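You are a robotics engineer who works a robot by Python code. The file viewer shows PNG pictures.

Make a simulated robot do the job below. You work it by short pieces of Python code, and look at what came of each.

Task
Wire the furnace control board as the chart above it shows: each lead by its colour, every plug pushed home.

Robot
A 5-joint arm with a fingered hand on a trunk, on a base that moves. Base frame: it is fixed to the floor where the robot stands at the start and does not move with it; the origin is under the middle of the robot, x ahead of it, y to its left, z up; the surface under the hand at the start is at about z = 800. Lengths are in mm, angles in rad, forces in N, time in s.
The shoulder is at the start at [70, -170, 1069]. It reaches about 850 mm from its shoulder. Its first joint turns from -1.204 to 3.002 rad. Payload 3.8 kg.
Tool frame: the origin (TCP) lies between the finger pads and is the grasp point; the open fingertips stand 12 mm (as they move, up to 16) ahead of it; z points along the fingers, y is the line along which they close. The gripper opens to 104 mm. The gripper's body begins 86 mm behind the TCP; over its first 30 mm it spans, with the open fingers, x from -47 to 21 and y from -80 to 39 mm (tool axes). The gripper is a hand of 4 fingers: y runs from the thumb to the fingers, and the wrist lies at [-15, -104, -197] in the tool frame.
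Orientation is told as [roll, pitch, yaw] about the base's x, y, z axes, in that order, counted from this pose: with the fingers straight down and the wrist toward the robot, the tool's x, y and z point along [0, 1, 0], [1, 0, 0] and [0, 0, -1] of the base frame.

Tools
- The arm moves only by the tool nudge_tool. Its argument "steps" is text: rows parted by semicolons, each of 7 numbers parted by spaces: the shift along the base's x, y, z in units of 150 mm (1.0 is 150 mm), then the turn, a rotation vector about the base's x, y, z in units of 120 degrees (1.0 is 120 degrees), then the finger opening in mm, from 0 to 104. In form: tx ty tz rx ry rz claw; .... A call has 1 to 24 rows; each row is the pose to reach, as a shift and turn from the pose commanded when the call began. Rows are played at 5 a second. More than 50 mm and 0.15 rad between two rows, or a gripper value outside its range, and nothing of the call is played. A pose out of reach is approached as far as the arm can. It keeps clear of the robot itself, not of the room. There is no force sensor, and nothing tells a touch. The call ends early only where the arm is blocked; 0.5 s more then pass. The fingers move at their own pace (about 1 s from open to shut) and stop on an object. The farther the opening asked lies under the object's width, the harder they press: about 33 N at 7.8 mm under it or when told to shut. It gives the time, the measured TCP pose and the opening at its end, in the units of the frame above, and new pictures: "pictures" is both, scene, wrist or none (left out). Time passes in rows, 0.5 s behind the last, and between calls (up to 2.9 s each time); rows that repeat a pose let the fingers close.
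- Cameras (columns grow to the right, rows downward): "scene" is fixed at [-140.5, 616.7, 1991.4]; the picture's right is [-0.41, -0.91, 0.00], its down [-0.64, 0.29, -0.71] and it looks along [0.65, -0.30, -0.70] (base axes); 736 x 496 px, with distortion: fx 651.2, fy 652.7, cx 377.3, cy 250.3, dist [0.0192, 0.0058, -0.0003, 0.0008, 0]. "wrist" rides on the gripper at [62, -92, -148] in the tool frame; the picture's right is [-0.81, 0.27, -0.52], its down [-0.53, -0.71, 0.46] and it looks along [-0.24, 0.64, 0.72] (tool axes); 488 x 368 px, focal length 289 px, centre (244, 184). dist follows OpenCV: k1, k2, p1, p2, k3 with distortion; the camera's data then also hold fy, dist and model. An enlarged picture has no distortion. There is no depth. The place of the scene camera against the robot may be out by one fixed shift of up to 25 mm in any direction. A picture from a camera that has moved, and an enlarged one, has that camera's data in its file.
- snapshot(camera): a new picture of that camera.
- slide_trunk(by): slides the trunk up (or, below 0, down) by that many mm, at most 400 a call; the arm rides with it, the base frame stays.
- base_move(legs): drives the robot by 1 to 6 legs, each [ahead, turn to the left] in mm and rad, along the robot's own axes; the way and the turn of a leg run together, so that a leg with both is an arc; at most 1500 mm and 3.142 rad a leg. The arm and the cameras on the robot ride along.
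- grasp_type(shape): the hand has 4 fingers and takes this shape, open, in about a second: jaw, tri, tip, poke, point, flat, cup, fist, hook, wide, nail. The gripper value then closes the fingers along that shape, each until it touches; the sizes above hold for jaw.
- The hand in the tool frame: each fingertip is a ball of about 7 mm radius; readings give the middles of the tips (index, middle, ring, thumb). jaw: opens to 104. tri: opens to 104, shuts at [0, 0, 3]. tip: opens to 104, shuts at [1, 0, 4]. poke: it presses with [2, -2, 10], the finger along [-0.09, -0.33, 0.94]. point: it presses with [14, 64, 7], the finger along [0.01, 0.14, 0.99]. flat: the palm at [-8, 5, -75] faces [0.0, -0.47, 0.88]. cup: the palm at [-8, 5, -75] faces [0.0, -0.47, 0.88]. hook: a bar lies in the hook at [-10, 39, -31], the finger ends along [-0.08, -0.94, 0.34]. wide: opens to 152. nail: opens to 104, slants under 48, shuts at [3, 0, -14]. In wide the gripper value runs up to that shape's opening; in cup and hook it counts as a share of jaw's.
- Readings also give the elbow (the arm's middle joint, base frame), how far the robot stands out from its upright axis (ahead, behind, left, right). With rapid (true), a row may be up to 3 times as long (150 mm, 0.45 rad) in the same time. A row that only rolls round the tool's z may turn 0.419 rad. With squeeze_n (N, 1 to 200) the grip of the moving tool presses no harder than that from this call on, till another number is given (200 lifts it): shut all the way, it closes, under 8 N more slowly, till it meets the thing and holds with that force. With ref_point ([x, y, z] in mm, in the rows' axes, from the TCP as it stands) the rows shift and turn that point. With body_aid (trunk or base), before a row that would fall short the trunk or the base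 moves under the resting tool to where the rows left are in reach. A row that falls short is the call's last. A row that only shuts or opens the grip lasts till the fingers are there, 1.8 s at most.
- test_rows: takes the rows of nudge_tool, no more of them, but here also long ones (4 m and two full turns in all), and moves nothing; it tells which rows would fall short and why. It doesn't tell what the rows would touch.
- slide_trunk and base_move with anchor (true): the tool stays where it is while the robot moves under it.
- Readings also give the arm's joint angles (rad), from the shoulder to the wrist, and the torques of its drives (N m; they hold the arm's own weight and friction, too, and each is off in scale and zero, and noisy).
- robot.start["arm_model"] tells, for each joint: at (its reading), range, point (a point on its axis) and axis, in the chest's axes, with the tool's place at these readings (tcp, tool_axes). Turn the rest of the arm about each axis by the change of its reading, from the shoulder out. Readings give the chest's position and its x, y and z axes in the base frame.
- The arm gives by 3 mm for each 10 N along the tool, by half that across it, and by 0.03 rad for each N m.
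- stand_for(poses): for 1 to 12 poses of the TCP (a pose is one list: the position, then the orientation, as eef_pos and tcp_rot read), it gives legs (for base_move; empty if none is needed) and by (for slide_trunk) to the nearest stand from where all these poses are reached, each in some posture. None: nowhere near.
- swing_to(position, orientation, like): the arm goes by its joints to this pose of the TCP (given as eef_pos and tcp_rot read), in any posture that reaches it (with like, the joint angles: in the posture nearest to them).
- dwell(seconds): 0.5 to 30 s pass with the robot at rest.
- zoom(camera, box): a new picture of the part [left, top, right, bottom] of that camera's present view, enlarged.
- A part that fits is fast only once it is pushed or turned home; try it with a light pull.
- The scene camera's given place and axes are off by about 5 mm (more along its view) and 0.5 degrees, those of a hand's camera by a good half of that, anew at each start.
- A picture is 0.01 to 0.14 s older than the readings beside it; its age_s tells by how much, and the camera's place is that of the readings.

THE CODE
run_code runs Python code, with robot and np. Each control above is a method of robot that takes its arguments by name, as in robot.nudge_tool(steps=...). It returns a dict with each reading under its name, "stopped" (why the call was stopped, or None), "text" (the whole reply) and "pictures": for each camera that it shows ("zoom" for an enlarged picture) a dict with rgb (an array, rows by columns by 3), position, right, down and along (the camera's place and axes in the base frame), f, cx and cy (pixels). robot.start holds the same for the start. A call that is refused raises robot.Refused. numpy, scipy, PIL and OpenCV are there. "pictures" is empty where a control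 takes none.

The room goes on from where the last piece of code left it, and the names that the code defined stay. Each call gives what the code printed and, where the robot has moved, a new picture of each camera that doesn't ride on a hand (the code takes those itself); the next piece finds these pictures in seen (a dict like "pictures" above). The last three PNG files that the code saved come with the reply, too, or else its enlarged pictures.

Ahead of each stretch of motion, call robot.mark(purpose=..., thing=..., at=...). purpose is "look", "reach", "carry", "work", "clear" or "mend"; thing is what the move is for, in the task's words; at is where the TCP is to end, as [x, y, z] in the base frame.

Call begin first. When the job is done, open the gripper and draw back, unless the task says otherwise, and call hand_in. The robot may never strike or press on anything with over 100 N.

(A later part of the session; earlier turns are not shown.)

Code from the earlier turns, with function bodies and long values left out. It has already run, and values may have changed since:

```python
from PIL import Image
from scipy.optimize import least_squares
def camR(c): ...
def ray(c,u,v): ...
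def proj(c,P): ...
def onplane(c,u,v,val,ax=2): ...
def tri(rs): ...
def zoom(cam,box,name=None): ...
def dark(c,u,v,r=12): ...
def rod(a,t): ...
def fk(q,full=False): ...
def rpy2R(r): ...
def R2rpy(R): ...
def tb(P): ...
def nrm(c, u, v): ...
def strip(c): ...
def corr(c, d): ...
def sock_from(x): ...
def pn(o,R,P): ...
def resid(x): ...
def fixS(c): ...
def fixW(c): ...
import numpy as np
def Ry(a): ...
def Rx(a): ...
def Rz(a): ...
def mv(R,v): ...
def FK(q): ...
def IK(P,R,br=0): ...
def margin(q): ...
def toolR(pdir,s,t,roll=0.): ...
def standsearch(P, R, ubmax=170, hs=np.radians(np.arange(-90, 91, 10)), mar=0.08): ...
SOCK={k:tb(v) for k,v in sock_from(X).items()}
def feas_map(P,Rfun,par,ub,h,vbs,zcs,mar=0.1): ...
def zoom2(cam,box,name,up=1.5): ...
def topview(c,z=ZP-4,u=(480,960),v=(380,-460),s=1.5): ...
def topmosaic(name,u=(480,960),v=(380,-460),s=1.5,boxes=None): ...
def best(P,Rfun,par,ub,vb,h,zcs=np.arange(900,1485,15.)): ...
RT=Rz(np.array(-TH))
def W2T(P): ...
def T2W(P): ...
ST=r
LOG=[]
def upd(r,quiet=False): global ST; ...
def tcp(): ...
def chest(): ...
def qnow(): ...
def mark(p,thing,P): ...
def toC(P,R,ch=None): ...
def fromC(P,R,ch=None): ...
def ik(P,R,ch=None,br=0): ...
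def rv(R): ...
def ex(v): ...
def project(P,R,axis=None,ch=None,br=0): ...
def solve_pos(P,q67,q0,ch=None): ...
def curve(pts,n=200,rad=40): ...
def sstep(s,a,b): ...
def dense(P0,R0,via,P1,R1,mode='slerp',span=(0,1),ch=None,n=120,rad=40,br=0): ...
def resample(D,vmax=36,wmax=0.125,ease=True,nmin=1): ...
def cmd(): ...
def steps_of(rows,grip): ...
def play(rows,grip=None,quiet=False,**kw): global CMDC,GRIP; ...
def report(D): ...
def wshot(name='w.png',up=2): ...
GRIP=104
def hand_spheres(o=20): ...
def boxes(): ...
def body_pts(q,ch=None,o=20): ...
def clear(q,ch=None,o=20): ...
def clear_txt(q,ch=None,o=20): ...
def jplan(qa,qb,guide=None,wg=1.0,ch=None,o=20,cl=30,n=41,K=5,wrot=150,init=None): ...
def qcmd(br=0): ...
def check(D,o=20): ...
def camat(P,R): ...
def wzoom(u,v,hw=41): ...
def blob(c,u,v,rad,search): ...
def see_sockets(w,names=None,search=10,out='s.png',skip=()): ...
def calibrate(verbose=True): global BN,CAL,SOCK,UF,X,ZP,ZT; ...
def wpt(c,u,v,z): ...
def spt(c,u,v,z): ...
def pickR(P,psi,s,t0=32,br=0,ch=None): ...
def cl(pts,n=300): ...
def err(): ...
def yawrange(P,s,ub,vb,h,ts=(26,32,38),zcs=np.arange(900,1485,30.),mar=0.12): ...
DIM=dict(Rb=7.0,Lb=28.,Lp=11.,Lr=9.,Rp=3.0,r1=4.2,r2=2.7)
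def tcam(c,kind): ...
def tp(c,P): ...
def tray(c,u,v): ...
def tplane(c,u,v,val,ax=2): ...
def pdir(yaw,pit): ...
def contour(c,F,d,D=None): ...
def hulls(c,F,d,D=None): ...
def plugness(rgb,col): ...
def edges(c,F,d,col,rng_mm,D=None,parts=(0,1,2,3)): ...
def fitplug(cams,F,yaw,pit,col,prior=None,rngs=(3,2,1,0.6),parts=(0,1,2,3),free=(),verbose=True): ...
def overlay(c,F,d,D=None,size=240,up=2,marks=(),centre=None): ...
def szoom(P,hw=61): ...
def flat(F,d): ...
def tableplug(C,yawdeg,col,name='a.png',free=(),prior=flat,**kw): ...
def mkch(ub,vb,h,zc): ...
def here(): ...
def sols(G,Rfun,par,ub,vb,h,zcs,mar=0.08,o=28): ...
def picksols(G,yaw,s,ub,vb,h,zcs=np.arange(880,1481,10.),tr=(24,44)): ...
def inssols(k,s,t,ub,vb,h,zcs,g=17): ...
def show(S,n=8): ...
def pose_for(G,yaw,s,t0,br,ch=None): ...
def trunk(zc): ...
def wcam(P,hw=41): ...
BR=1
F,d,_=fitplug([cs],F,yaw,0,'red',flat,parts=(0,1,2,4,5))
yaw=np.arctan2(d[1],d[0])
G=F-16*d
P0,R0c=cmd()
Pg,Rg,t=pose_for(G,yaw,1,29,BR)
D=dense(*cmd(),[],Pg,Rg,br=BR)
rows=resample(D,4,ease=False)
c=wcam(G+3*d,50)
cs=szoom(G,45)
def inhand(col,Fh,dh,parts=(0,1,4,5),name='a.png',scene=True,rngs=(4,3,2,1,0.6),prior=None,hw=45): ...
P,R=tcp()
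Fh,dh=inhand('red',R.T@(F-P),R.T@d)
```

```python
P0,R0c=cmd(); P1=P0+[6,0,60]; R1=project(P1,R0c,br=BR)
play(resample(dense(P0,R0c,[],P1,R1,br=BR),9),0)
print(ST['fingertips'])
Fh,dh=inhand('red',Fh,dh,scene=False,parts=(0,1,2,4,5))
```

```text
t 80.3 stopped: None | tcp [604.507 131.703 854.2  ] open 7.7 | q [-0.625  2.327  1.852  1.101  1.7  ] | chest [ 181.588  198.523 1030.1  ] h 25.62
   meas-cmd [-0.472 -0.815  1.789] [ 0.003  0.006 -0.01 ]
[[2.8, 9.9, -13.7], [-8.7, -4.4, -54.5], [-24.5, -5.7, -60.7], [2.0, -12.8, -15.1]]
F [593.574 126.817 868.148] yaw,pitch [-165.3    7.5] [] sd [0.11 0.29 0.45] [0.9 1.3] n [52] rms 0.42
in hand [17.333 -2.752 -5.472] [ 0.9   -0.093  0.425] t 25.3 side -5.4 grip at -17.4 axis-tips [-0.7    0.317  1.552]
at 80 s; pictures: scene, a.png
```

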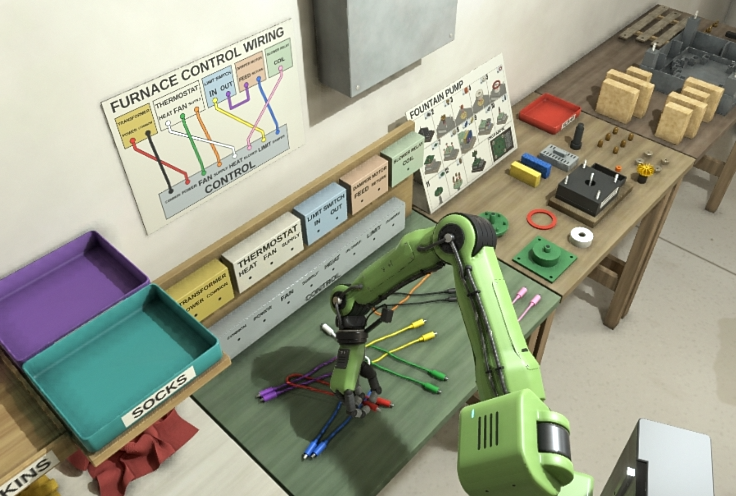

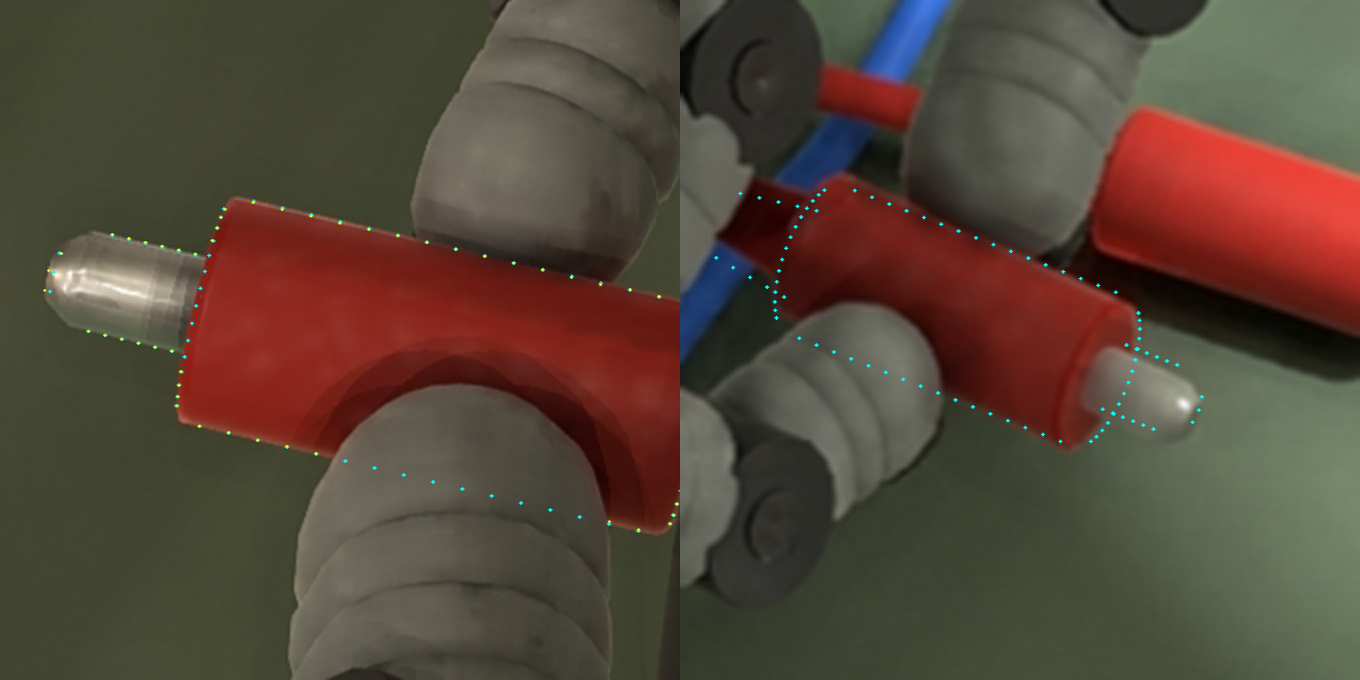

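```python
src6=r'''
def fitplug2(cams,F,d,col,prior=None,rngs=(4,3,2,1,0.6),parts=(0,1,2,3,4,5),soff=1.5,verbose=True):
    """as fitplug; the scene camera's view may be shifted (sd soff mm) against the wrist camera's"""
    x=np.r_[F,np.arctan2(d[1],d[0]),np.arcsin(d[2]),0,0]
    def sh(c,y): return y[:3]+(c['R'][:2].T@y[5:7] if c['kind']=='s' else 0)
    for rg in rngs:
        E=[edges(c,sh(c,x),pdir(*x[3:5]),col,rg,DIM,c.get('parts',parts)) for c in cams]
        def f(y):
            r=[np.zeros(0)]
            for c,(e,sc) in zip(cams,E):
                if e:
                    p=tp(c,contour(c,sh(c,y),pdir(*y[3:5]))[0]); r.append(np.array([(p[i]-q)@n for i,q,n in e])/((0.2 if c['kind']=='s' else 0.12)*sc))
                for s,uv,sg in c.get('clicks',[]): r.append((tp(c,sh(c,y)+s*pdir(*y[3:5]))-uv)/sg)
            r=np.concatenate(r); r=np.sign(r)*np.sqrt(2*np.log1p(r*r/2))
            return np.r_[r,prior(y[:3],pdir(*y[3:5])) if prior else [],y[5:7]/soff,(y-x)[:3]*0.02,(y-x)[3:5]*1.0]
        s=least_squares(f,x,x_scale=np.r_[1,1,1,.03,.03,1,1]); x=s.x
    sd=np.sqrt(np.diag(np.linalg.inv(s.jac.T@s.jac)))
    for c,(e,sc) in zip(cams,E): c['e']=e; c['F']=sh(c,x)
    if verbose: print('F',x[:3].round(2),'yaw,pitch',np.degrees(x[3:5]).round(1),'scene off',x[5:].round(2),'sd',sd[:3].round(2),np.degrees(sd[3:5]).round(1),'n',[len(e) for e,_ in E],'rms',round(float(np.sqrt(np.mean(s.fun**2))),2))
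    return x[:3],pdir(*x[3:5])
def pose_fix(found):
    """error of the read tool pose from sockets seen by the wrist camera -> (dP,dR about the TCP), table frame"""
    P,R=tcp()
    if not found: return np.zeros(3),np.eye(3)
    c=tcam(found[0][0],'w'); S=np.array([SOCK[k] for _,k,_ in found]); xy=np.array([x for _,_,x in found])
    def f(y):
        dR=ex(y[3:]); o=P+y[:3]+dR@(c['o']-P); q=(S-o)@(c['R']@dR.T).T
        r=((q[:,:2]/q[:,2:]-xy)*np.linalg.norm(q,axis=1)[:,None]/0.15).ravel()
        return np.r_[np.sign(r)*np.sqrt(4*np.log1p(r*r/4)),y[:3]/1.0,y[3:]/0.003]
    s=least_squares(f,np.zeros(6),x_scale=np.r_[1,1,1,.003,.003,.003]); print('pose fix',s.x[:3].round(2),(s.x[3:]*1000).round(1),'rms',np.sqrt(np.mean(s.fun**2)).round(2),[k for _,k,_ in found])
    return s.x[:3],ex(s.x[3:])
def inhand(col,Fh,dh,parts=(0,1,2,4,5),name='a.png',scene=True,rngs=(4,3,2,1,0.6),hw=48,socks=None,target=None,search=8,spart=None,pinch=0.7,skip=(),wex=None,sex=None):
    global LAST
    P,R=tcp(); found=[]
    if socks is not None:
        found=list(see_sockets(wshot(None),socks or None,search=search,out='s.png',skip=skip).values())
    dP,dR=pose_fix(found); Pt_,Rt_=P+dP,dR@R
    F0=P+R@Fh; d0=R@dh
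    c=wcam(F0-7*d0,hw); c['o']=Pt_+dR@(c['o']-P); c['R']=c['R']@dR.T; cs=szoom(F0)
    if spart: cs['parts']=spart
    if wex: c['excl']=wex
    if sex: cs['excl']=sex
    ft=np.array(ST['fingertips']); m=(ft[0]+ft[3])/2
    def prior(F,d):
        a=Rt_.T@(F-Pt_);b=Rt_.T@d; o=a+((m-a)@b)*b-m; return np.array([o[1]/pinch])
    F2,d2=fitplug2([c,cs] if scene else [c],Pt_+Rt_@Fh,Rt_@dh,col,prior,parts=parts,rngs=rngs,soff=0.3 if len(found)>1 else 1.5)
    Fh,dh=Rt_.T@(F2-Pt_),Rt_.T@d2; s=(m-Fh)@dh
    print('in hand',Fh.round(2),'t',np.degrees(np.arctan2(dh[2],abs(dh[0]))).round(1),'side',np.degrees(np.arcsin(dh[1])).round(1),'grip at',s.round(1),'axis-tips',(Fh+s*dh-m).round(1))
    mk=[SOCK[target]] if target else []
    if target: print('pin tip - socket',(F2+DIM['Lp']*d2-SOCK[target]).round(2),' front face - socket',(F2-SOCK[target]).round(2))
    Image.fromarray(np.hstack([overlay(c,F2,d2,size=350,marks=mk,centre=F2-5*d2),overlay(cs,cs.get('F',F2),d2,size=175,up=4,marks=mk,centre=F2-5*d2)])).save(name)
    LAST=dict(F=F2,d=d2,P=Pt_,R=Rt_,c=c,cs=cs,found=found)
    return Fh,dh
def plugpose(Fh,dh,Ftar,dtar,roll0,br,ch=None):
    """tool pose on the arm's manifold that puts the held plug's front face at Ftar along dtar; free roll, nearest to R=roll0"""
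    R=roll0; a=R@dh; k=np.cross(a,dtar); n=np.linalg.norm(k)
    if n>1e-9: R=ex(k/n*np.arctan2(n,a@dtar))@R
    f=lambda r:ik(Ftar-ex(dtar*r)@R@Fh,ex(dtar*r)@R,ch,br)[1]
    r=0.
    for it in range(40):
        e=f(r)
        if abs(e)<1e-6: break
        r-=np.clip(e/((f(r+1e-4)-e)/1e-4),-0.15,0.15)
    R=ex(dtar*r)@R; return Ftar-R@Fh,R
'''
open('fit2.py','w').write(src6); exec(src6)
Fh,dh=inhand('red',Fh,dh)
def hand_spheres(o=20):
    return np.array([[2,o/2+7,-14,7.5],[2,-o/2-7,-14,7.5],[4,o/2+26,-24,9],[5,o/2+38,-42,10],[1,-o/2-26,-26,10],[3,-45,-80,20],[-15,25,-48,11],[-35,20,-52,11],[-9,3,-36,9],
                     [-12,10,-95,30],[-12,-45,-130,38],[-15,-104,-197,50],[65,-99,-156,19]],float)
ub,vb,h,zc=here()
for zc_ in (1030,1060,1090,1120,1200,1250,1300): show(inssols('cPOWER',1,28,ub,vb,h,zc_))
Pi,Ri=plugpose(Fh,dh,SOCK['cPOWER']-BN*22,BN,toolR(0,1,0.5,1.2),1); qi=ik(Pi,Ri,br=1)[0]; print(Pi,qi,clear_txt(qi,o=10)); print(body_pts(qi,o=10)[0].round(0))
```

```text
F [593.57 127.15 867.67] yaw,pitch [-166.9    5.3] scene off [-0.25 -0.31] sd [0.09 0.17 0.27] [0.2 0.3] n [50, 42] rms 0.71
in hand [17.03 -2.43 -5.09] t 27.6 side -3.8 grip at -17.3 axis-tips [-0.7  0.2  1.3]
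   zc 1030 par 66.0 br 1 mar 0.13 [-0.78  2.44  1.5   0.38 -1.35]
   zc 1120 par 28.8 br 0 mar 0.11 [ 0.73  0.37  1.46 -1.89  2.08]
   zc 1200 par 29.1 br 0 mar 0.31 [ 0.62  0.35  1.36 -1.69  2.13]
   zc 1250 par 29.9 br 0 mar 0.46 [ 0.58  0.34  1.26 -1.54  2.15]
   zc 1300 par 30.8 br 0 mar 0.62 [ 0.55  0.32  1.13 -1.38  2.17]
[899.327 144.972 858.974] [-0.739  2.389  1.554  0.416 -1.323] {'table': (23, 3), 'strip': (32, 1), 'dev': (24, 12), 'back': (66, 12)}
[[ 894.  128.  853.]
 [ 895.  137.  875.]
 [ 890.  113.  838.]
 [ 882.   93.  833.]
 [ 890.  134.  897.]
 [ 868.   93.  928.]
 [ 862.  104.  850.]
 [ 843.  111.  854.]
 [ 875.  118.  867.]
 [ 845.   69.  880.]
 [ 832.   59.  943.]
 [ 803.   25. 1021.]
 [ 892.   21. 1011.]
 [ 589.  -51. 1193.]
 [ 696.  -13. 1107.]
 [ 453.   12. 1112.]]
at 80 s; pictures: a.png
```

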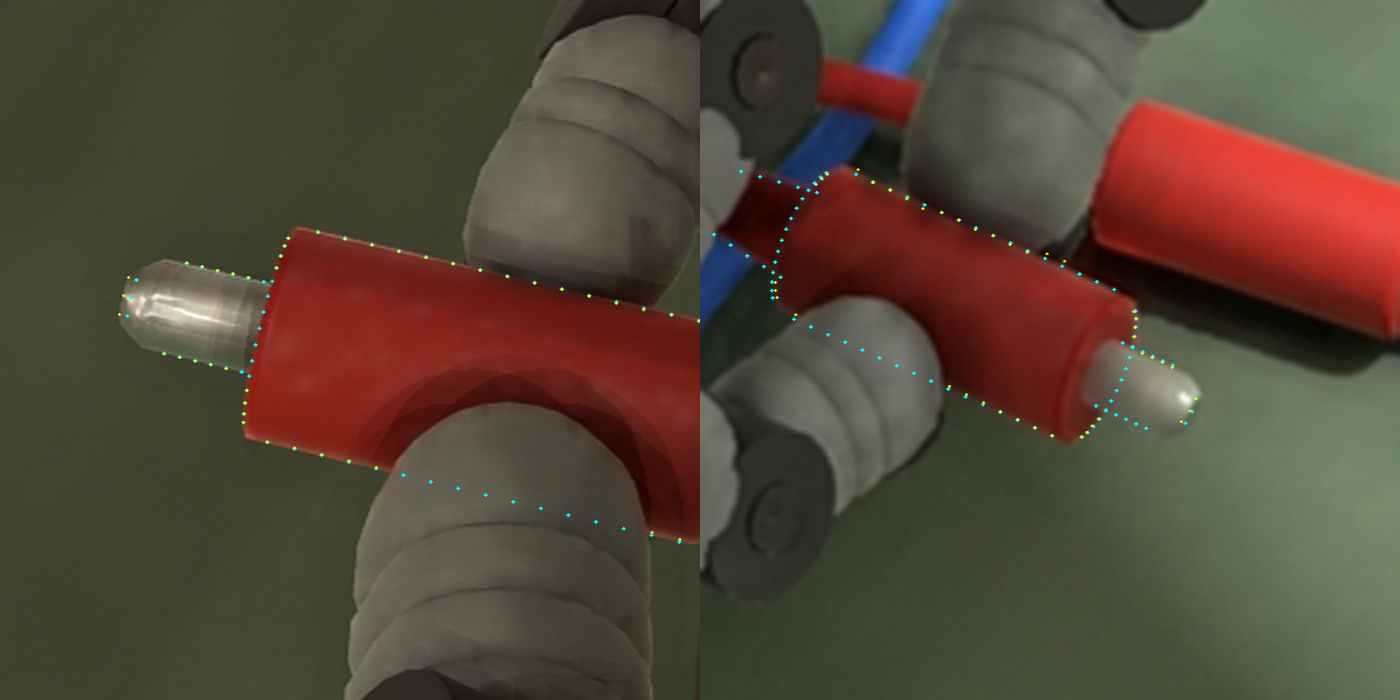

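```python
Pi,Ri=plugpose(Fh,dh,SOCK['cPOWER']-BN*26,BN,toolR(0,1,0.5,1.2),1); qi=ik(Pi,Ri,br=1)[0]
D=jplan(qcmd(1),qi,guide=[[650,140,930],[800,150,930]],wg=1.5,o=10,cl=35); check(D,10); rows=resample(D,30,0.14); print(len(rows))
for i in range(0,160,16): P_,R_=D[i][:2]; dd=R_@dh; print((P_+R_@Fh).round(0),np.degrees(np.arctan2(dd[1],dd[0])).round(0),np.degrees(np.arcsin(dd[2])).round(0),D[i][2].round(2))
print(robot.test_rows(steps=steps_of(rows[:24],0))['text'])
```

```text
bad 0 min margin [0.424 0.109 0.661 0.813 1.311] max jump 0.022
clear {'table': (22, 3), 'strip': (36, 1), 'dev': (28, 12), 'back': (70, 12)}
path [(604, 132, 852), (640, 137, 892), (688, 143, 918), (742, 149, 923), (801, 152, 912), (848, 154, 888), (895, 145, 859)]
24
[594. 128. 866.] -166.0 5.0 [-0.63  2.33  1.85  1.1   1.69]
[614. 128. 888.] -155.0 -8.0 [-0.55  2.38  1.83  1.14  1.46]
[639. 127. 907.] -143.0 -20.0 [-0.5   2.43  1.79  1.18  1.21]
[669. 127. 919.] -131.0 -33.0 [-0.47  2.45  1.74  1.19  0.94]
[703. 130. 922.] -115.0 -44.0 [-0.47  2.46  1.69  1.18  0.65]
[741. 132. 920.] -92.0 -53.0 [-0.49  2.45  1.63  1.15  0.34]
[780. 134. 914.] -63.0 -54.0 [-0.53  2.44  1.58  1.09  0.02]
[818. 137. 903.] -36.0 -47.0 [-0.57  2.41  1.57  0.97 -0.31]
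[850. 139. 889.] -19.0 -33.0 [-0.6   2.37  1.59  0.77 -0.66]
[881. 137. 876.] -9.0 -16.0 [-0.66  2.36  1.6   0.57 -1.01]
every row is in reach
fingertips at the last pose, as now bent (base frame): [[774.0, 459.0, 854.0], [758.0, 426.0, 880.0], [740.0, 422.0, 882.0], [771.0, 465.0, 876.0]]
at 80 s; pictures: scene
```

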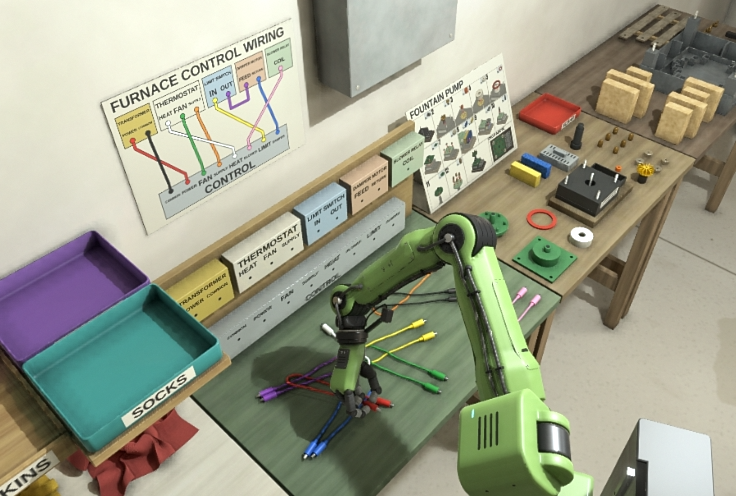

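```python
play(rows,0,squeeze_n=10)
print(ST['fingertips'])
w=wshot()
Fh,dh=inhand('red',Fh,dh,socks=[],target='cPOWER')
```

```text
t 85.9 stopped: None | tcp [895.436 143.689 859.1  ] open 7.6 | q [-0.731  2.379  1.571  0.405 -1.319] | chest [ 181.68   198.485 1030.2  ] h 25.62
   meas-cmd [ 0.109 -1.338 -0.024] [-0.001  0.001 -0.01 ]
[[4.6, 10.2, -13.0], [-7.8, -3.4, -56.2], [-24.3, -4.9, -62.6], [3.2, -13.4, -14.7]]
cCOMMON off mm [ 0.47 -0.05] size mm [1.2 7. ] dist 213
cPOWER off mm [0.59 0.18] size mm [1.5 6.5] dist 177
cFAN off mm [0.63 0.4 ] size mm [1.9 6.8] dist 142
pose fix [ 0.42 -0.44  0.45] [ 0.4 -0.1  0.9] rms 0.27 ['cCOMMON', 'cPOWER', 'cFAN']
F [910.48 134.54 863.77] yaw,pitch [ 3.4 -3.2] scene off [-0.22 -0.19] sd [0.04 0.17 0.22] [0.2 0.3] n [46, 33] rms 0.65
in hand [17.33 -2.09 -1.75] t 32.0 side -2.0 grip at -17.8 axis-tips [-1.7  0.1  2.7]
pin tip - socket [-15.51   0.96  -1.41]  front face - socket [-23.78   0.47  -0.95]
at 89 s; pictures: scene, w.png, s.png, a.png
```

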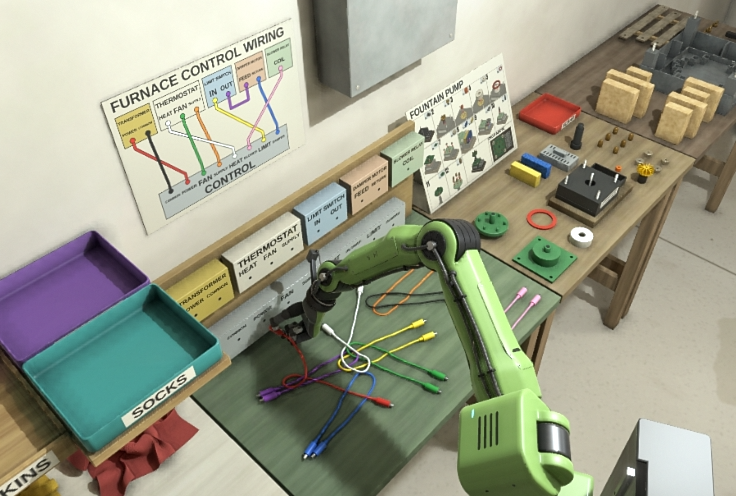

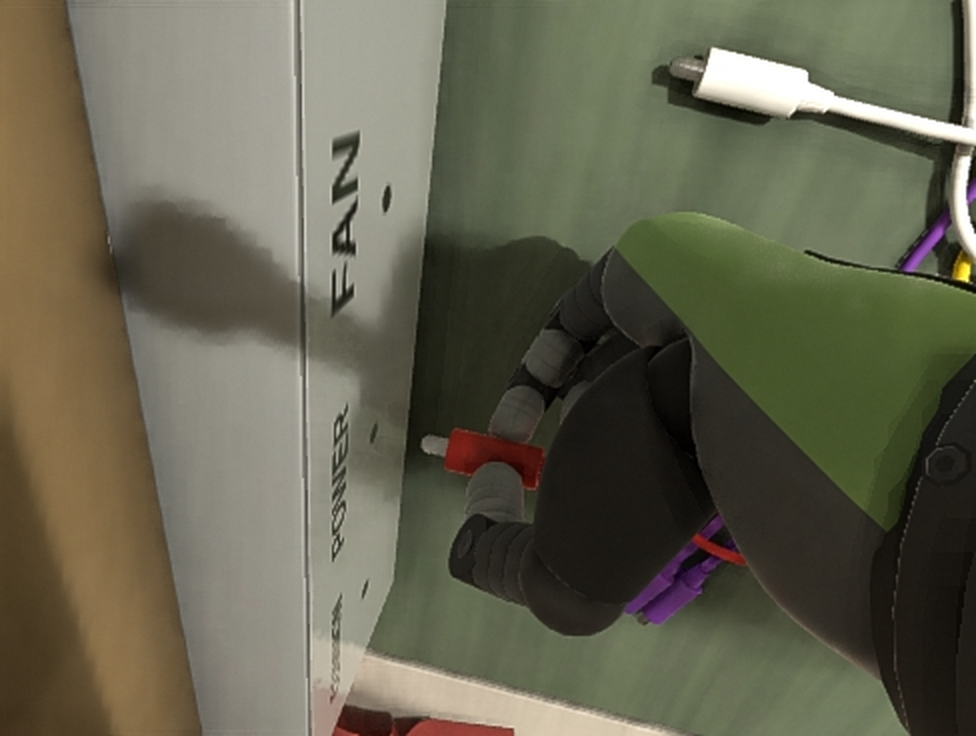

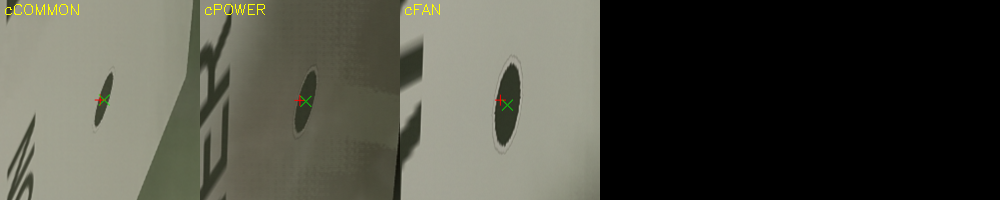

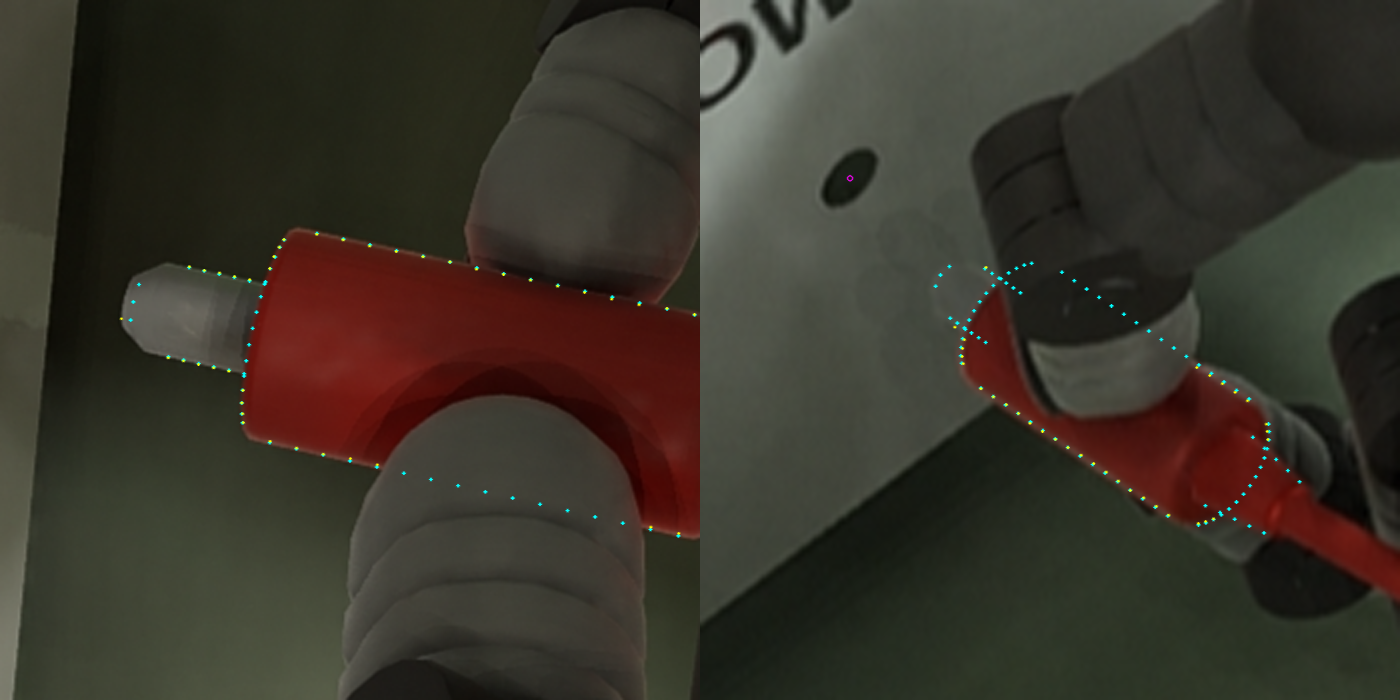

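```python
def rel_cmd():
    Pc_,Rc_=cmd(); return Rc_.T@(LAST['F']-Pc_),Rc_.T@LAST['d']
def line_rows(k,stands,dtar=None,off=np.zeros(3),rel=None):
    Fc,dc=rel or rel_cmd(); R=cmd()[1]; out=[]; dtar=BN if dtar is None else dtar
    for s in stands:
        P,R=plugpose(Fc,dc,SOCK[k]+off-BN*s+(BN-dtar)*DIM['Lp']*min(1,max(s,0)/DIM['Lp']),dtar,R,BR); out.append((P,R))
    return out
def to_rows(pose,v=6,w=0.04): return resample(dense(*cmd(),[],*pose,br=BR,n=20),v,w,ease=False)
DIM['Lp']=8.6
mark('work','red lead plug',SOCK['cPOWER']-[20,0,0])
tg=line_rows('cPOWER',[11.2])[0]
play(to_rows(tg),0)
Fh,dh=inhand('red',Fh,dh,socks=['cCOMMON','cPOWER','cFAN'],target='cPOWER',rngs=(2,1,.6))
```

```text
t 90.1 stopped: None | tcp [908.682 144.047 858.9  ] open 7.4 | q [-0.742  2.4    1.585  0.309 -1.292] | chest [ 181.68   198.485 1030.2  ] h 25.62
   meas-cmd [-0.09  -1.12  -0.133] [ 0.001  0.004 -0.004]
cCOMMON off mm [ 1.27 -1.17] size mm [1.3 7. ] dist 213
cFAN off mm [ 1.6  -1.38] size mm [2.  6.9] dist 145
pose fix [1.18 1.44 0.61] [-0.9 -0.1  1.5] rms 0.65 ['cCOMMON', 'cFAN']
F [922.2  134.25 864.75] yaw,pitch [ 0.8 -0.1] scene off [-0.32  0.04] sd [0.06 0.17 0.22] [0.2 0.3] n [44, 36] rms 0.78
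in hand [16.92 -1.45 -4.17] t 32.0 side -2.1 grip at -16.2 axis-tips [-0.7  0.8  1.1]
pin tip - socket [-3.46  0.31  0.01]  front face - socket [-12.06   0.19   0.03]
at 92 s; pictures: scene, s.png, a.png
```

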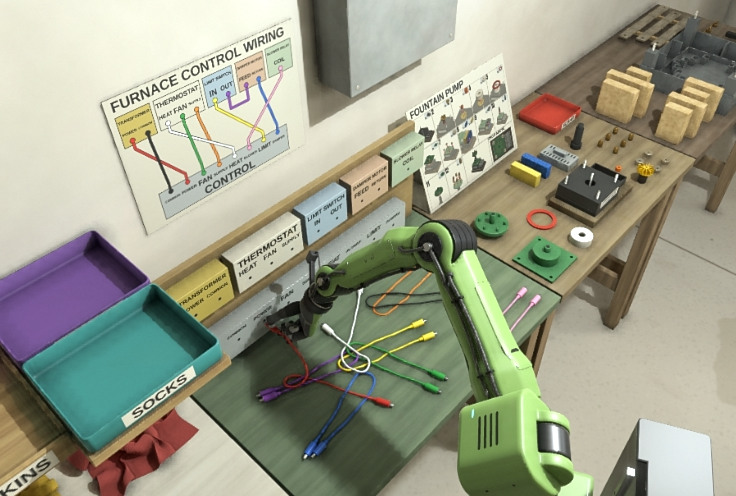

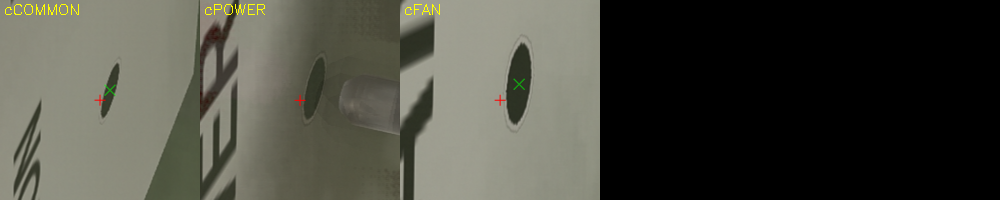

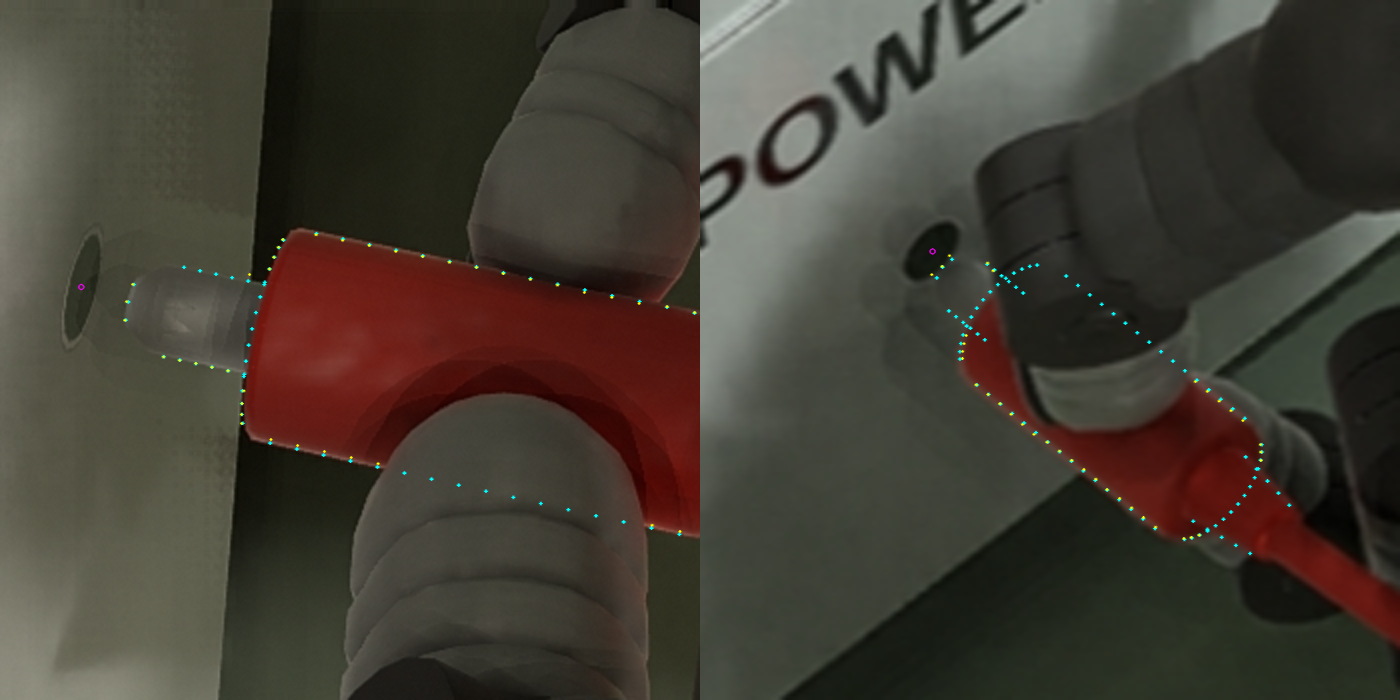

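```python
rows=line_rows('cPOWER',[9.5,7,4.5,2,0,-1.5,-1.5])
play(rows,0,squeeze_n=15)
print(ST['fingertips'],ST['joint torques'],LOG[-2]['joint torques'])
Fh2,dh2=inhand('red',Fh,dh,socks=['cCOMMON','cFAN'],target='cPOWER',rngs=(3,2,1,.6),parts=(0,1,2))
```

```text
t 96.9 stopped: None | tcp [919.289 144.308 858.8  ] open 6.3 | q [-0.777  2.44   1.532  0.33  -1.274] | chest [ 179.051  197.626 1030.4  ] h 25.61
   meas-cmd [-3.142 -0.567  0.213] [ 0.001  0.003 -0.   ]
[[3.1, 8.7, -13.1], [-7.8, -3.4, -58.4], [-24.1, -3.8, -66.6], [0.8, -12.9, -16.9]] [14.23, 9.34, -0.9, -7.46, -0.13, -2.04, 0.07] [12.79, 9.85, -1.27, -3.79, -0.1, -0.43, 0.06]
cCOMMON off mm [ 0.42 -0.77] size mm [1.  7.1] dist 208
cFAN off mm [ 0.65 -0.9 ] size mm [1.6 6.9] dist 144
pose fix [0.38 0.87 0.31] [-0.4 -0.   1.2] rms 0.35 ['cCOMMON', 'cFAN']
F [929.37 134.76 864.  ] yaw,pitch [-3.8  4.4] scene off [-0.02 -0.27] sd [0.07 0.19 0.28] [0.3 0.4] n [34, 32] rms 0.91
in hand [14.27 -0.89 -4.73] t 26.4 side -4.5 grip at -15.5 axis-tips [-1.5  2.4  3.4]
pin tip - socket [ 3.67  0.13 -0.07]  front face - socket [-4.89  0.7  -0.72]
at 97 s; pictures: scene, s.png, a.png
```

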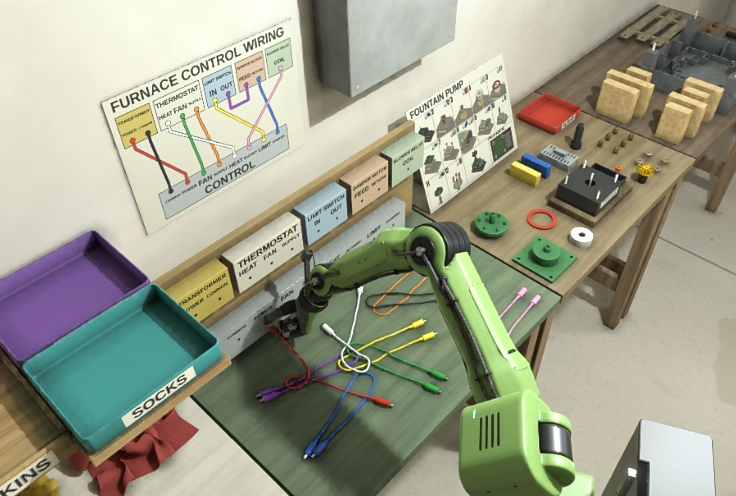

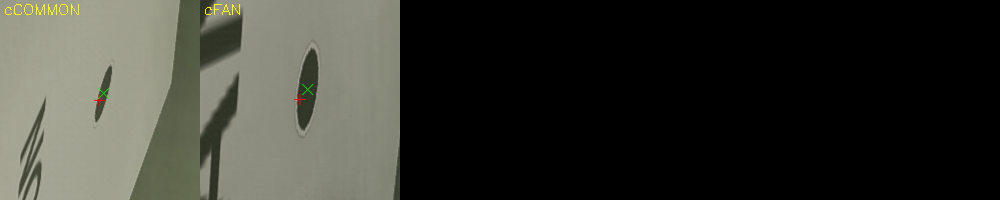

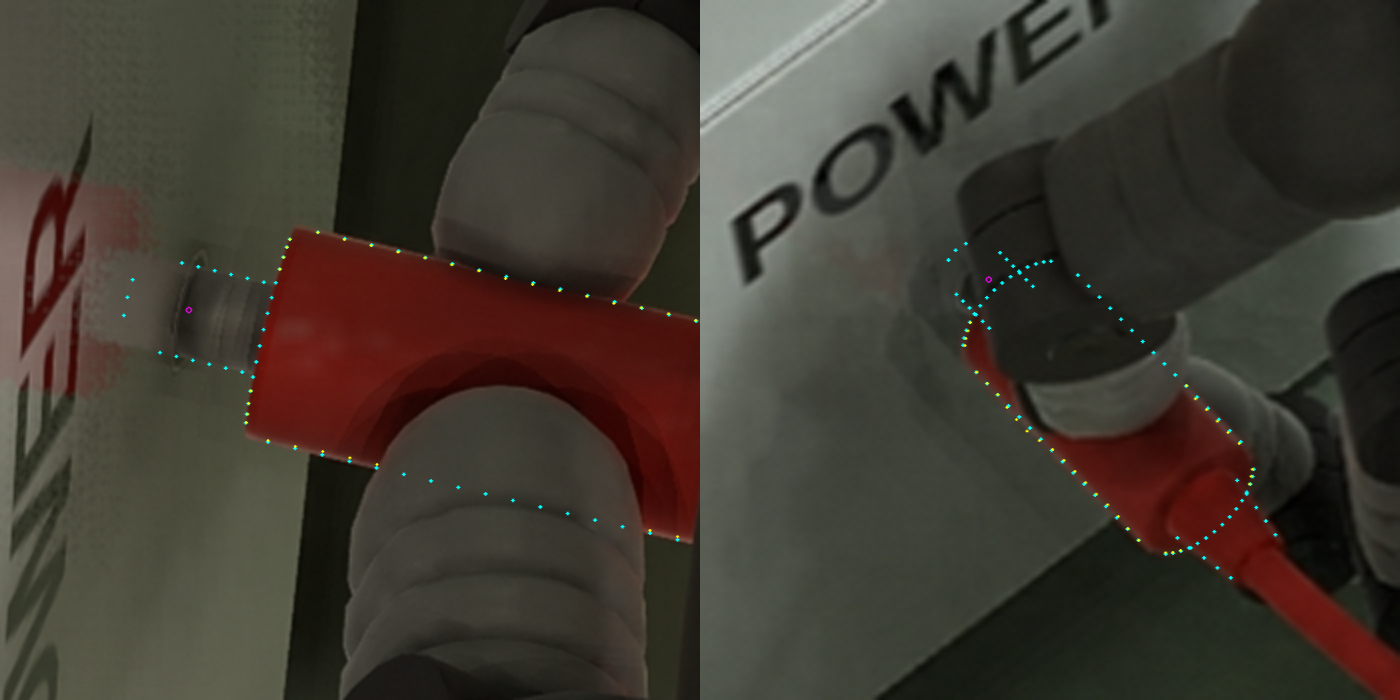

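```python
def shift_rows(dvs):
    P0,R0c=cmd(); out=[]; ax=BN
    for dv in dvs:
        P=P0+np.array(dv,float); G0_=P+R0c@Fh
        out.append(plugpose(Fh,R0c.T@BN,G0_,BN,R0c,BR))
    return out
rows=shift_rows([[0.5,-1.5,1.7],[2.5,-1.7,1.9],[4.5,-1.7,1.9],[6,-1.7,1.9]])
play(rows,0,squeeze_n=20)
print(ST['fingertips'],ST['joint torques'])
Fh2,dh2=inhand('red',Fh2,dh2,socks=['cCOMMON','cFAN'],target='cPOWER',rngs=(3,2,1,.6),parts=(0,1,2))
```

```text
t 97.5 stopped: None | tcp [919.365 144.493 858.6  ] open 6.0 | q [-0.778  2.44   1.532  0.328 -1.274] | chest [ 179.182  197.68  1030.4  ] h 25.62
   meas-cmd [-9.066  1.438 -1.659] [0.022 0.004 0.001]
!! clock: 97.5
eef_pos: [794.1, 485.3, 858.6]
tcp_rot: [0.468, 1.18, -1.267]
opening: 6.0
shape: nail
fingertips: [[4.5, 9.2, -13.2], [-7.8, -3.4, -58.4], [-24.1, -3.8, -66.6], [0.8, -12.9, -16.9]]
joint angles: [-0.778, 2.44, 0.0, 1.532, 0.0, 0.328, -1.274]
joint torques: [14.82, 8.99, -1.83, -7.16, -0.15, -2.02, 0.1]
elbow: [565.1, 195.6, 1196.1]
out of reach, approached as far as the arm can: row 1 (row 1: the arm can't take that pose from this posture; short by 3.0 mm and 0.017 rad)
joints allow a turn about the tool's z of: [0.0, 0.0]
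trunk travel left (down, up): [-483.0, 457.0]
robot x, y, heading: [92.4, 250.6, 0.841]
stands out: [646.0, 272.0, 309.0, 482.0]
chest position: [89.9, 251.2, 1030.4]
chest axes: [[0.6676, 0.7445, 0.0013], [-0.7445, 0.6676, -0.0003], [-0.0011, -0.0008, 1.0]]
[[4.5, 9.2, -13.2], [-7.8, -3.4, -58.4], [-24.1, -3.8, -66.6], [0.8, -12.9, -16.9]] [14.82, 8.99, -1.83, -7.16, -0.15, -2.02, 0.1]
cCOMMON off mm [ 0.42 -0.7 ] size mm [1.  7.1] dist 208
cFAN off mm [ 0.64 -0.83] size mm [1.6 6.9] dist 144
pose fix [0.38 0.81 0.28] [-0.4 -0.   1.2] rms 0.33 ['cCOMMON', 'cFAN']
F [929.46 134.71 863.91] yaw,pitch [-3.7  5.4] scene off [-0.04 -0.32] sd [0.07 0.19 0.28] [0.3 0.4] n [34, 31] rms 0.9
in hand [14.37 -0.95 -4.94] t 25.9 side -5.5 grip at -14.8 axis-tips [-1.5  2.3  3.7]
pin tip - socket [ 3.74  0.09 -0.01]  front face - socket [-4.8   0.65 -0.82]
at 98 s; pictures: scene, s.png, a.png
```

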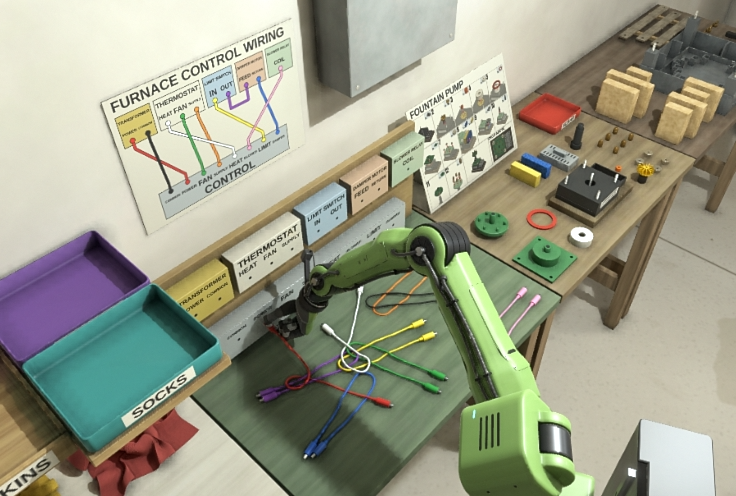

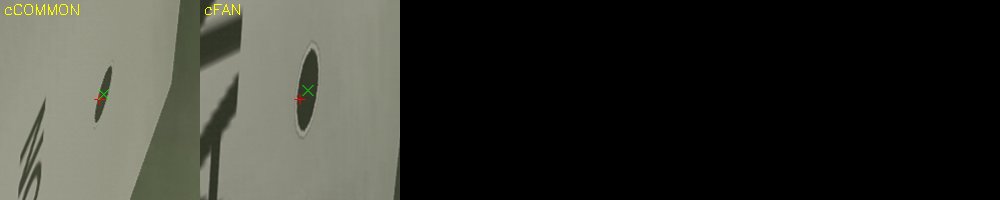

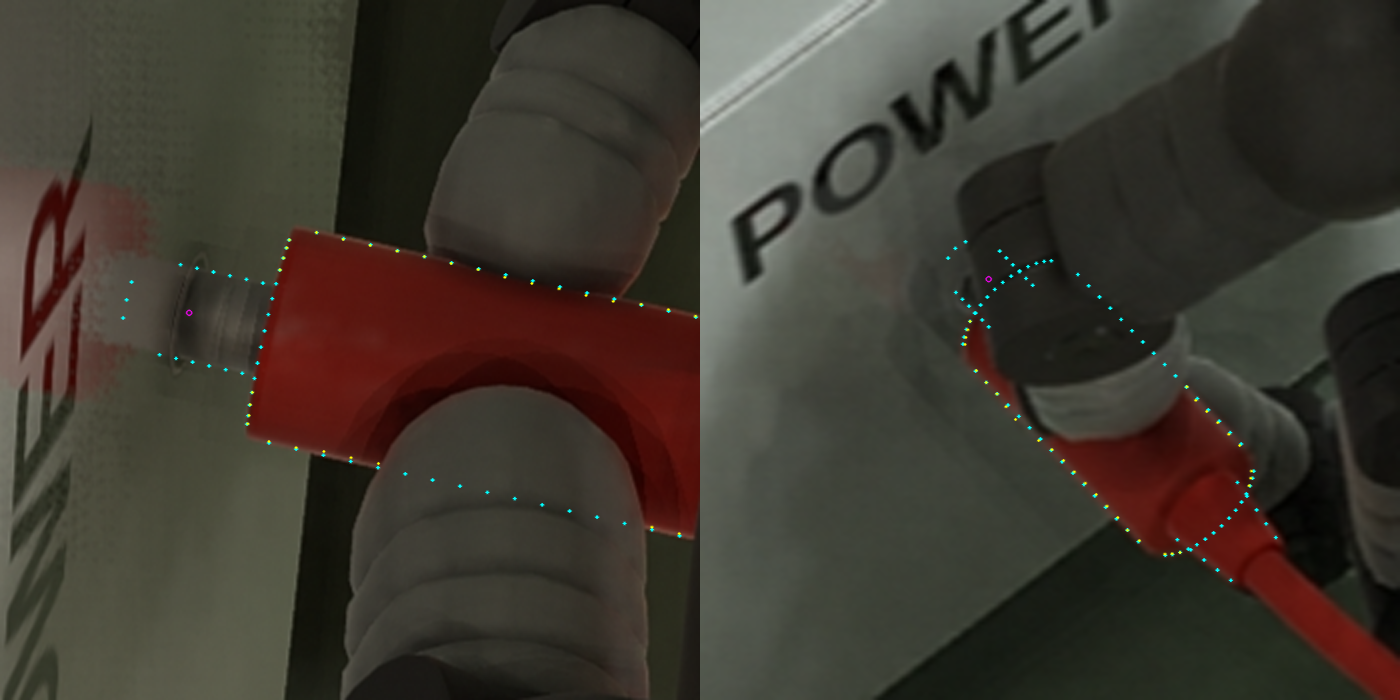

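```python
l=LOG[-2]; Pm=W2T(l['eef_pos']); Rm=RT@rpy2R(l['tcp_rot'])
Pc0=Pm-np.array([-3.142,-0.567,0.213]); Rc0=project(Pc0,ex(-np.array([0.001,0.003,0]))@Rm,br=1); CMDC=toC(Pc0,Rc0); print(ik(Pc0,Rc0,br=1))
def T(rows,g=0): return robot.test_rows(steps=steps_of(rows,g))['text'].split('\n')[0]
print(T(rows)); print([ik(*r_,br=1)[0] for r_ in rows])
print(steps_of(rows,0))
for dv in ([0,0,0],[2,0,0],[6,0,0],[0.5,-1.5,1.7],[0,-2,0],[0,0,2],[-3,0,0],[0,2,0],[0,0,-2]):
    print(dv,T([(Pc0+dv,Rc0)]),'|',T(shift_rows([dv])))
```

```text
(array([-0.787,  2.45 ,  1.515,  0.334, -1.266]), np.float64(-9.81841084045058e-10), np.True_)
every row is in reach
[array([-0.784,  2.445,  1.51 ,  0.343, -1.273]), array([-0.789,  2.45 ,  1.5  ,  0.349, -1.271]), array([-0.795,  2.456,  1.489,  0.354, -1.269]), array([-0.799,  2.46 ,  1.482,  0.359, -1.267])]
0.00700 -0.00819 0.01087 0.00072 -0.00011 0.00195 0.00; 0.01990 -0.00449 0.01184 -0.00141 -0.00100 0.00195 0.00; 0.03230 0.00042 0.01144 -0.00381 -0.00200 0.00195 0.00; 0.04160 0.00410 0.01114 -0.00559 -0.00275 0.00195 0.00
[0, 0, 0] every row is in reach | every row is in reach
[2, 0, 0] every row is in reach | every row is in reach
[6, 0, 0] every row is in reach | every row is in reach
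[0.5, -1.5, 1.7] every row is in reach | every row is in reach
[0, -2, 0] every row is in reach | every row is in reach
[0, 0, 2] every row is in reach | every row is in reach
[-3, 0, 0] every row is in reach | every row is in reach
[0, 2, 0] every row is in reach | every row is in reach
[0, 0, -2] every row is in reach | every row is in reach
at 98 s; pictures: scene
```

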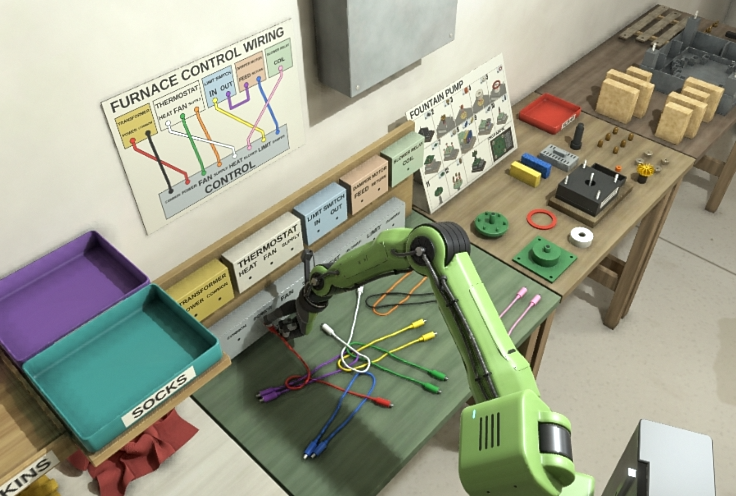

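```python
CHL=[(W2T(l['chest position']),np.arctan2(*(RT@np.array(l['chest axes'][0]))[1::-1])) for l in LOG[-14:-2] if abs(l['chest position'][2]-1030.5)<2]
print(len(CHL),np.mean([c for c,_ in CHL],0),np.std([c for c,_ in CHL],0),np.degrees(np.std([h_ for _,h_ in CHL])))
def chest_read():
    return W2T(ST['chest position']),float(np.arctan2(*(RT@np.array(ST['chest axes'][0]))[1::-1]))
CH=mkch(*np.mean([c for c,_ in CHL],0)[:2],np.mean([h_ for _,h_ in CHL]),np.mean([c[2] for c,_ in CHL]))
def chest(): return CH
CMDC=toC(Pc0,project(Pc0,Rc0,br=1))
src7=r'''
def play(rows,grip=None,quiet=False,retry=2,**kw):
    global CMDC,GRIP
    g=np.array(np.broadcast_to(GRIP if grip is None else grip,(len(rows),)),float)
    nch=int(np.ceil(len(rows)/24)); k=int(np.ceil(len(rows)/nch))
    for i in range(0,len(rows),k):
        rr=rows[i:i+k]; gg=g[i:i+k]
        if PRETEST:
            t=robot.test_rows(steps=steps_of(rr,gg))['text']
            if 'short' in t: print('PRETEST',t.split('\n')[0])
        r=robot.nudge_tool(steps=steps_of(rr,gg),**kw); upd(r,quiet); P,R=tcp()
        if 'out of reach' in r['text']:
            import re
            line=[x for x in r['text'].split('\n') if 'out of reach' in x][0]; print('!!',line)
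            j=int(re.search(r'row (\d+)',line).group(1))-1
            if j>0: CMDC=toC(*rr[j-1])
            GRIP=float(gg[j])
            if retry and "can't take that pose" in line and np.linalg.norm(P-cmd()[0])<9:
                return play(rows[i+j:],g[i+j:],quiet,retry-1,**kw)
            CMDC=toC(P,project(P,R,br=BR)); return False
        CMDC=toC(*rr[-1]); GRIP=float(gg[-1])
        if not quiet: print('   meas-cmd',P-rr[-1][0],rv(R@rr[-1][1].T))
        if r['stopped']:
            print('!!',r['text']); CMDC=toC(P,project(P,R,br=BR)); return False
    return True
def trunk(zc):
    global CH
    by=zc-CH[0][2]
    while abs(by)>0.5:
        b=float(np.clip(by,-400,400)); r=robot.slide_trunk(by=b); by-=b
        CH=(CH[0]+[0,0,b],CH[1]); upd(r); zr=r['chest position'][2]; CH[0][2]=zr if abs(zr-CH[0][2])>2.5 else (zr+CH[0][2])/2
        if r['stopped']: print(r['text']); return False
    return True
def base(legs,**kw):
    global CH,ST
    r=robot.base_move(legs=[[float(a),float(b)] for a,b in legs],**kw); ST=r; c,h=chest_read(); CH=mkch(c[0],c[1],h,c[2]); upd(r)
    if r['stopped']: print(r['text'])
    return r
'''
open('play.py','w').write(src7); exec(src7); PRETEST=False
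rows=shift_rows([[0.5,-1.7,2.0],[2.5,-1.9,2.2],[4.5,-1.9,2.2],[6,-1.9,2.2]])
play(rows,0,squeeze_n=20)
print(ST['fingertips'],ST['joint torques'])
Fh2,dh2=inhand('red',Fh2,dh2,socks=['cCOMMON','cFAN'],target='cPOWER',rngs=(3,2,1,.6),parts=(0,1,2))
```

```text
11 [ 180.898  197.855 1030.6  ] [0.591 0.653 0.453] 0.004024848727806204
t 98.6 stopped: None | tcp [924.645 143.389 858.2  ] open 6.0 | q [-0.791  2.45   1.499  0.354 -1.271] | chest [ 180.898  197.855 1030.6  ] h 25.62
   meas-cmd [-3.786  0.469 -2.481] [0.003 0.006 0.005]
[[4.5, 9.2, -13.2], [-7.8, -3.4, -58.4], [-24.1, -3.8, -66.6], [0.6, -12.7, -16.0]] [14.32, 8.64, -1.94, -9.49, -0.14, -2.69, 0.09]
cCOMMON off mm [ 0.59 -0.32] size mm [0.8 7. ] dist 208
cFAN off mm [ 0.67 -0.59] size mm [1.3 6.8] dist 146
pose fix [0.58 0.65 0.03] [-0.4  0.   0.2] rms 0.28 ['cCOMMON', 'cFAN']
F [934.59 134.1  864.6 ] yaw,pitch [0.7 1.2] scene off [-0.05 -0.23] sd [0.08 0.19 0.28] [0.3 0.4] n [30, 32] rms 0.66
in hand [13.99 -2.32 -5.1 ] t 31.5 side -3.4 grip at -14.7 axis-tips [-1.1  0.3  1.8]
pin tip - socket [8.92 0.14 0.07]  front face - socket [ 0.33  0.04 -0.12]
at 99 s; pictures: scene, s.png, a.png
```

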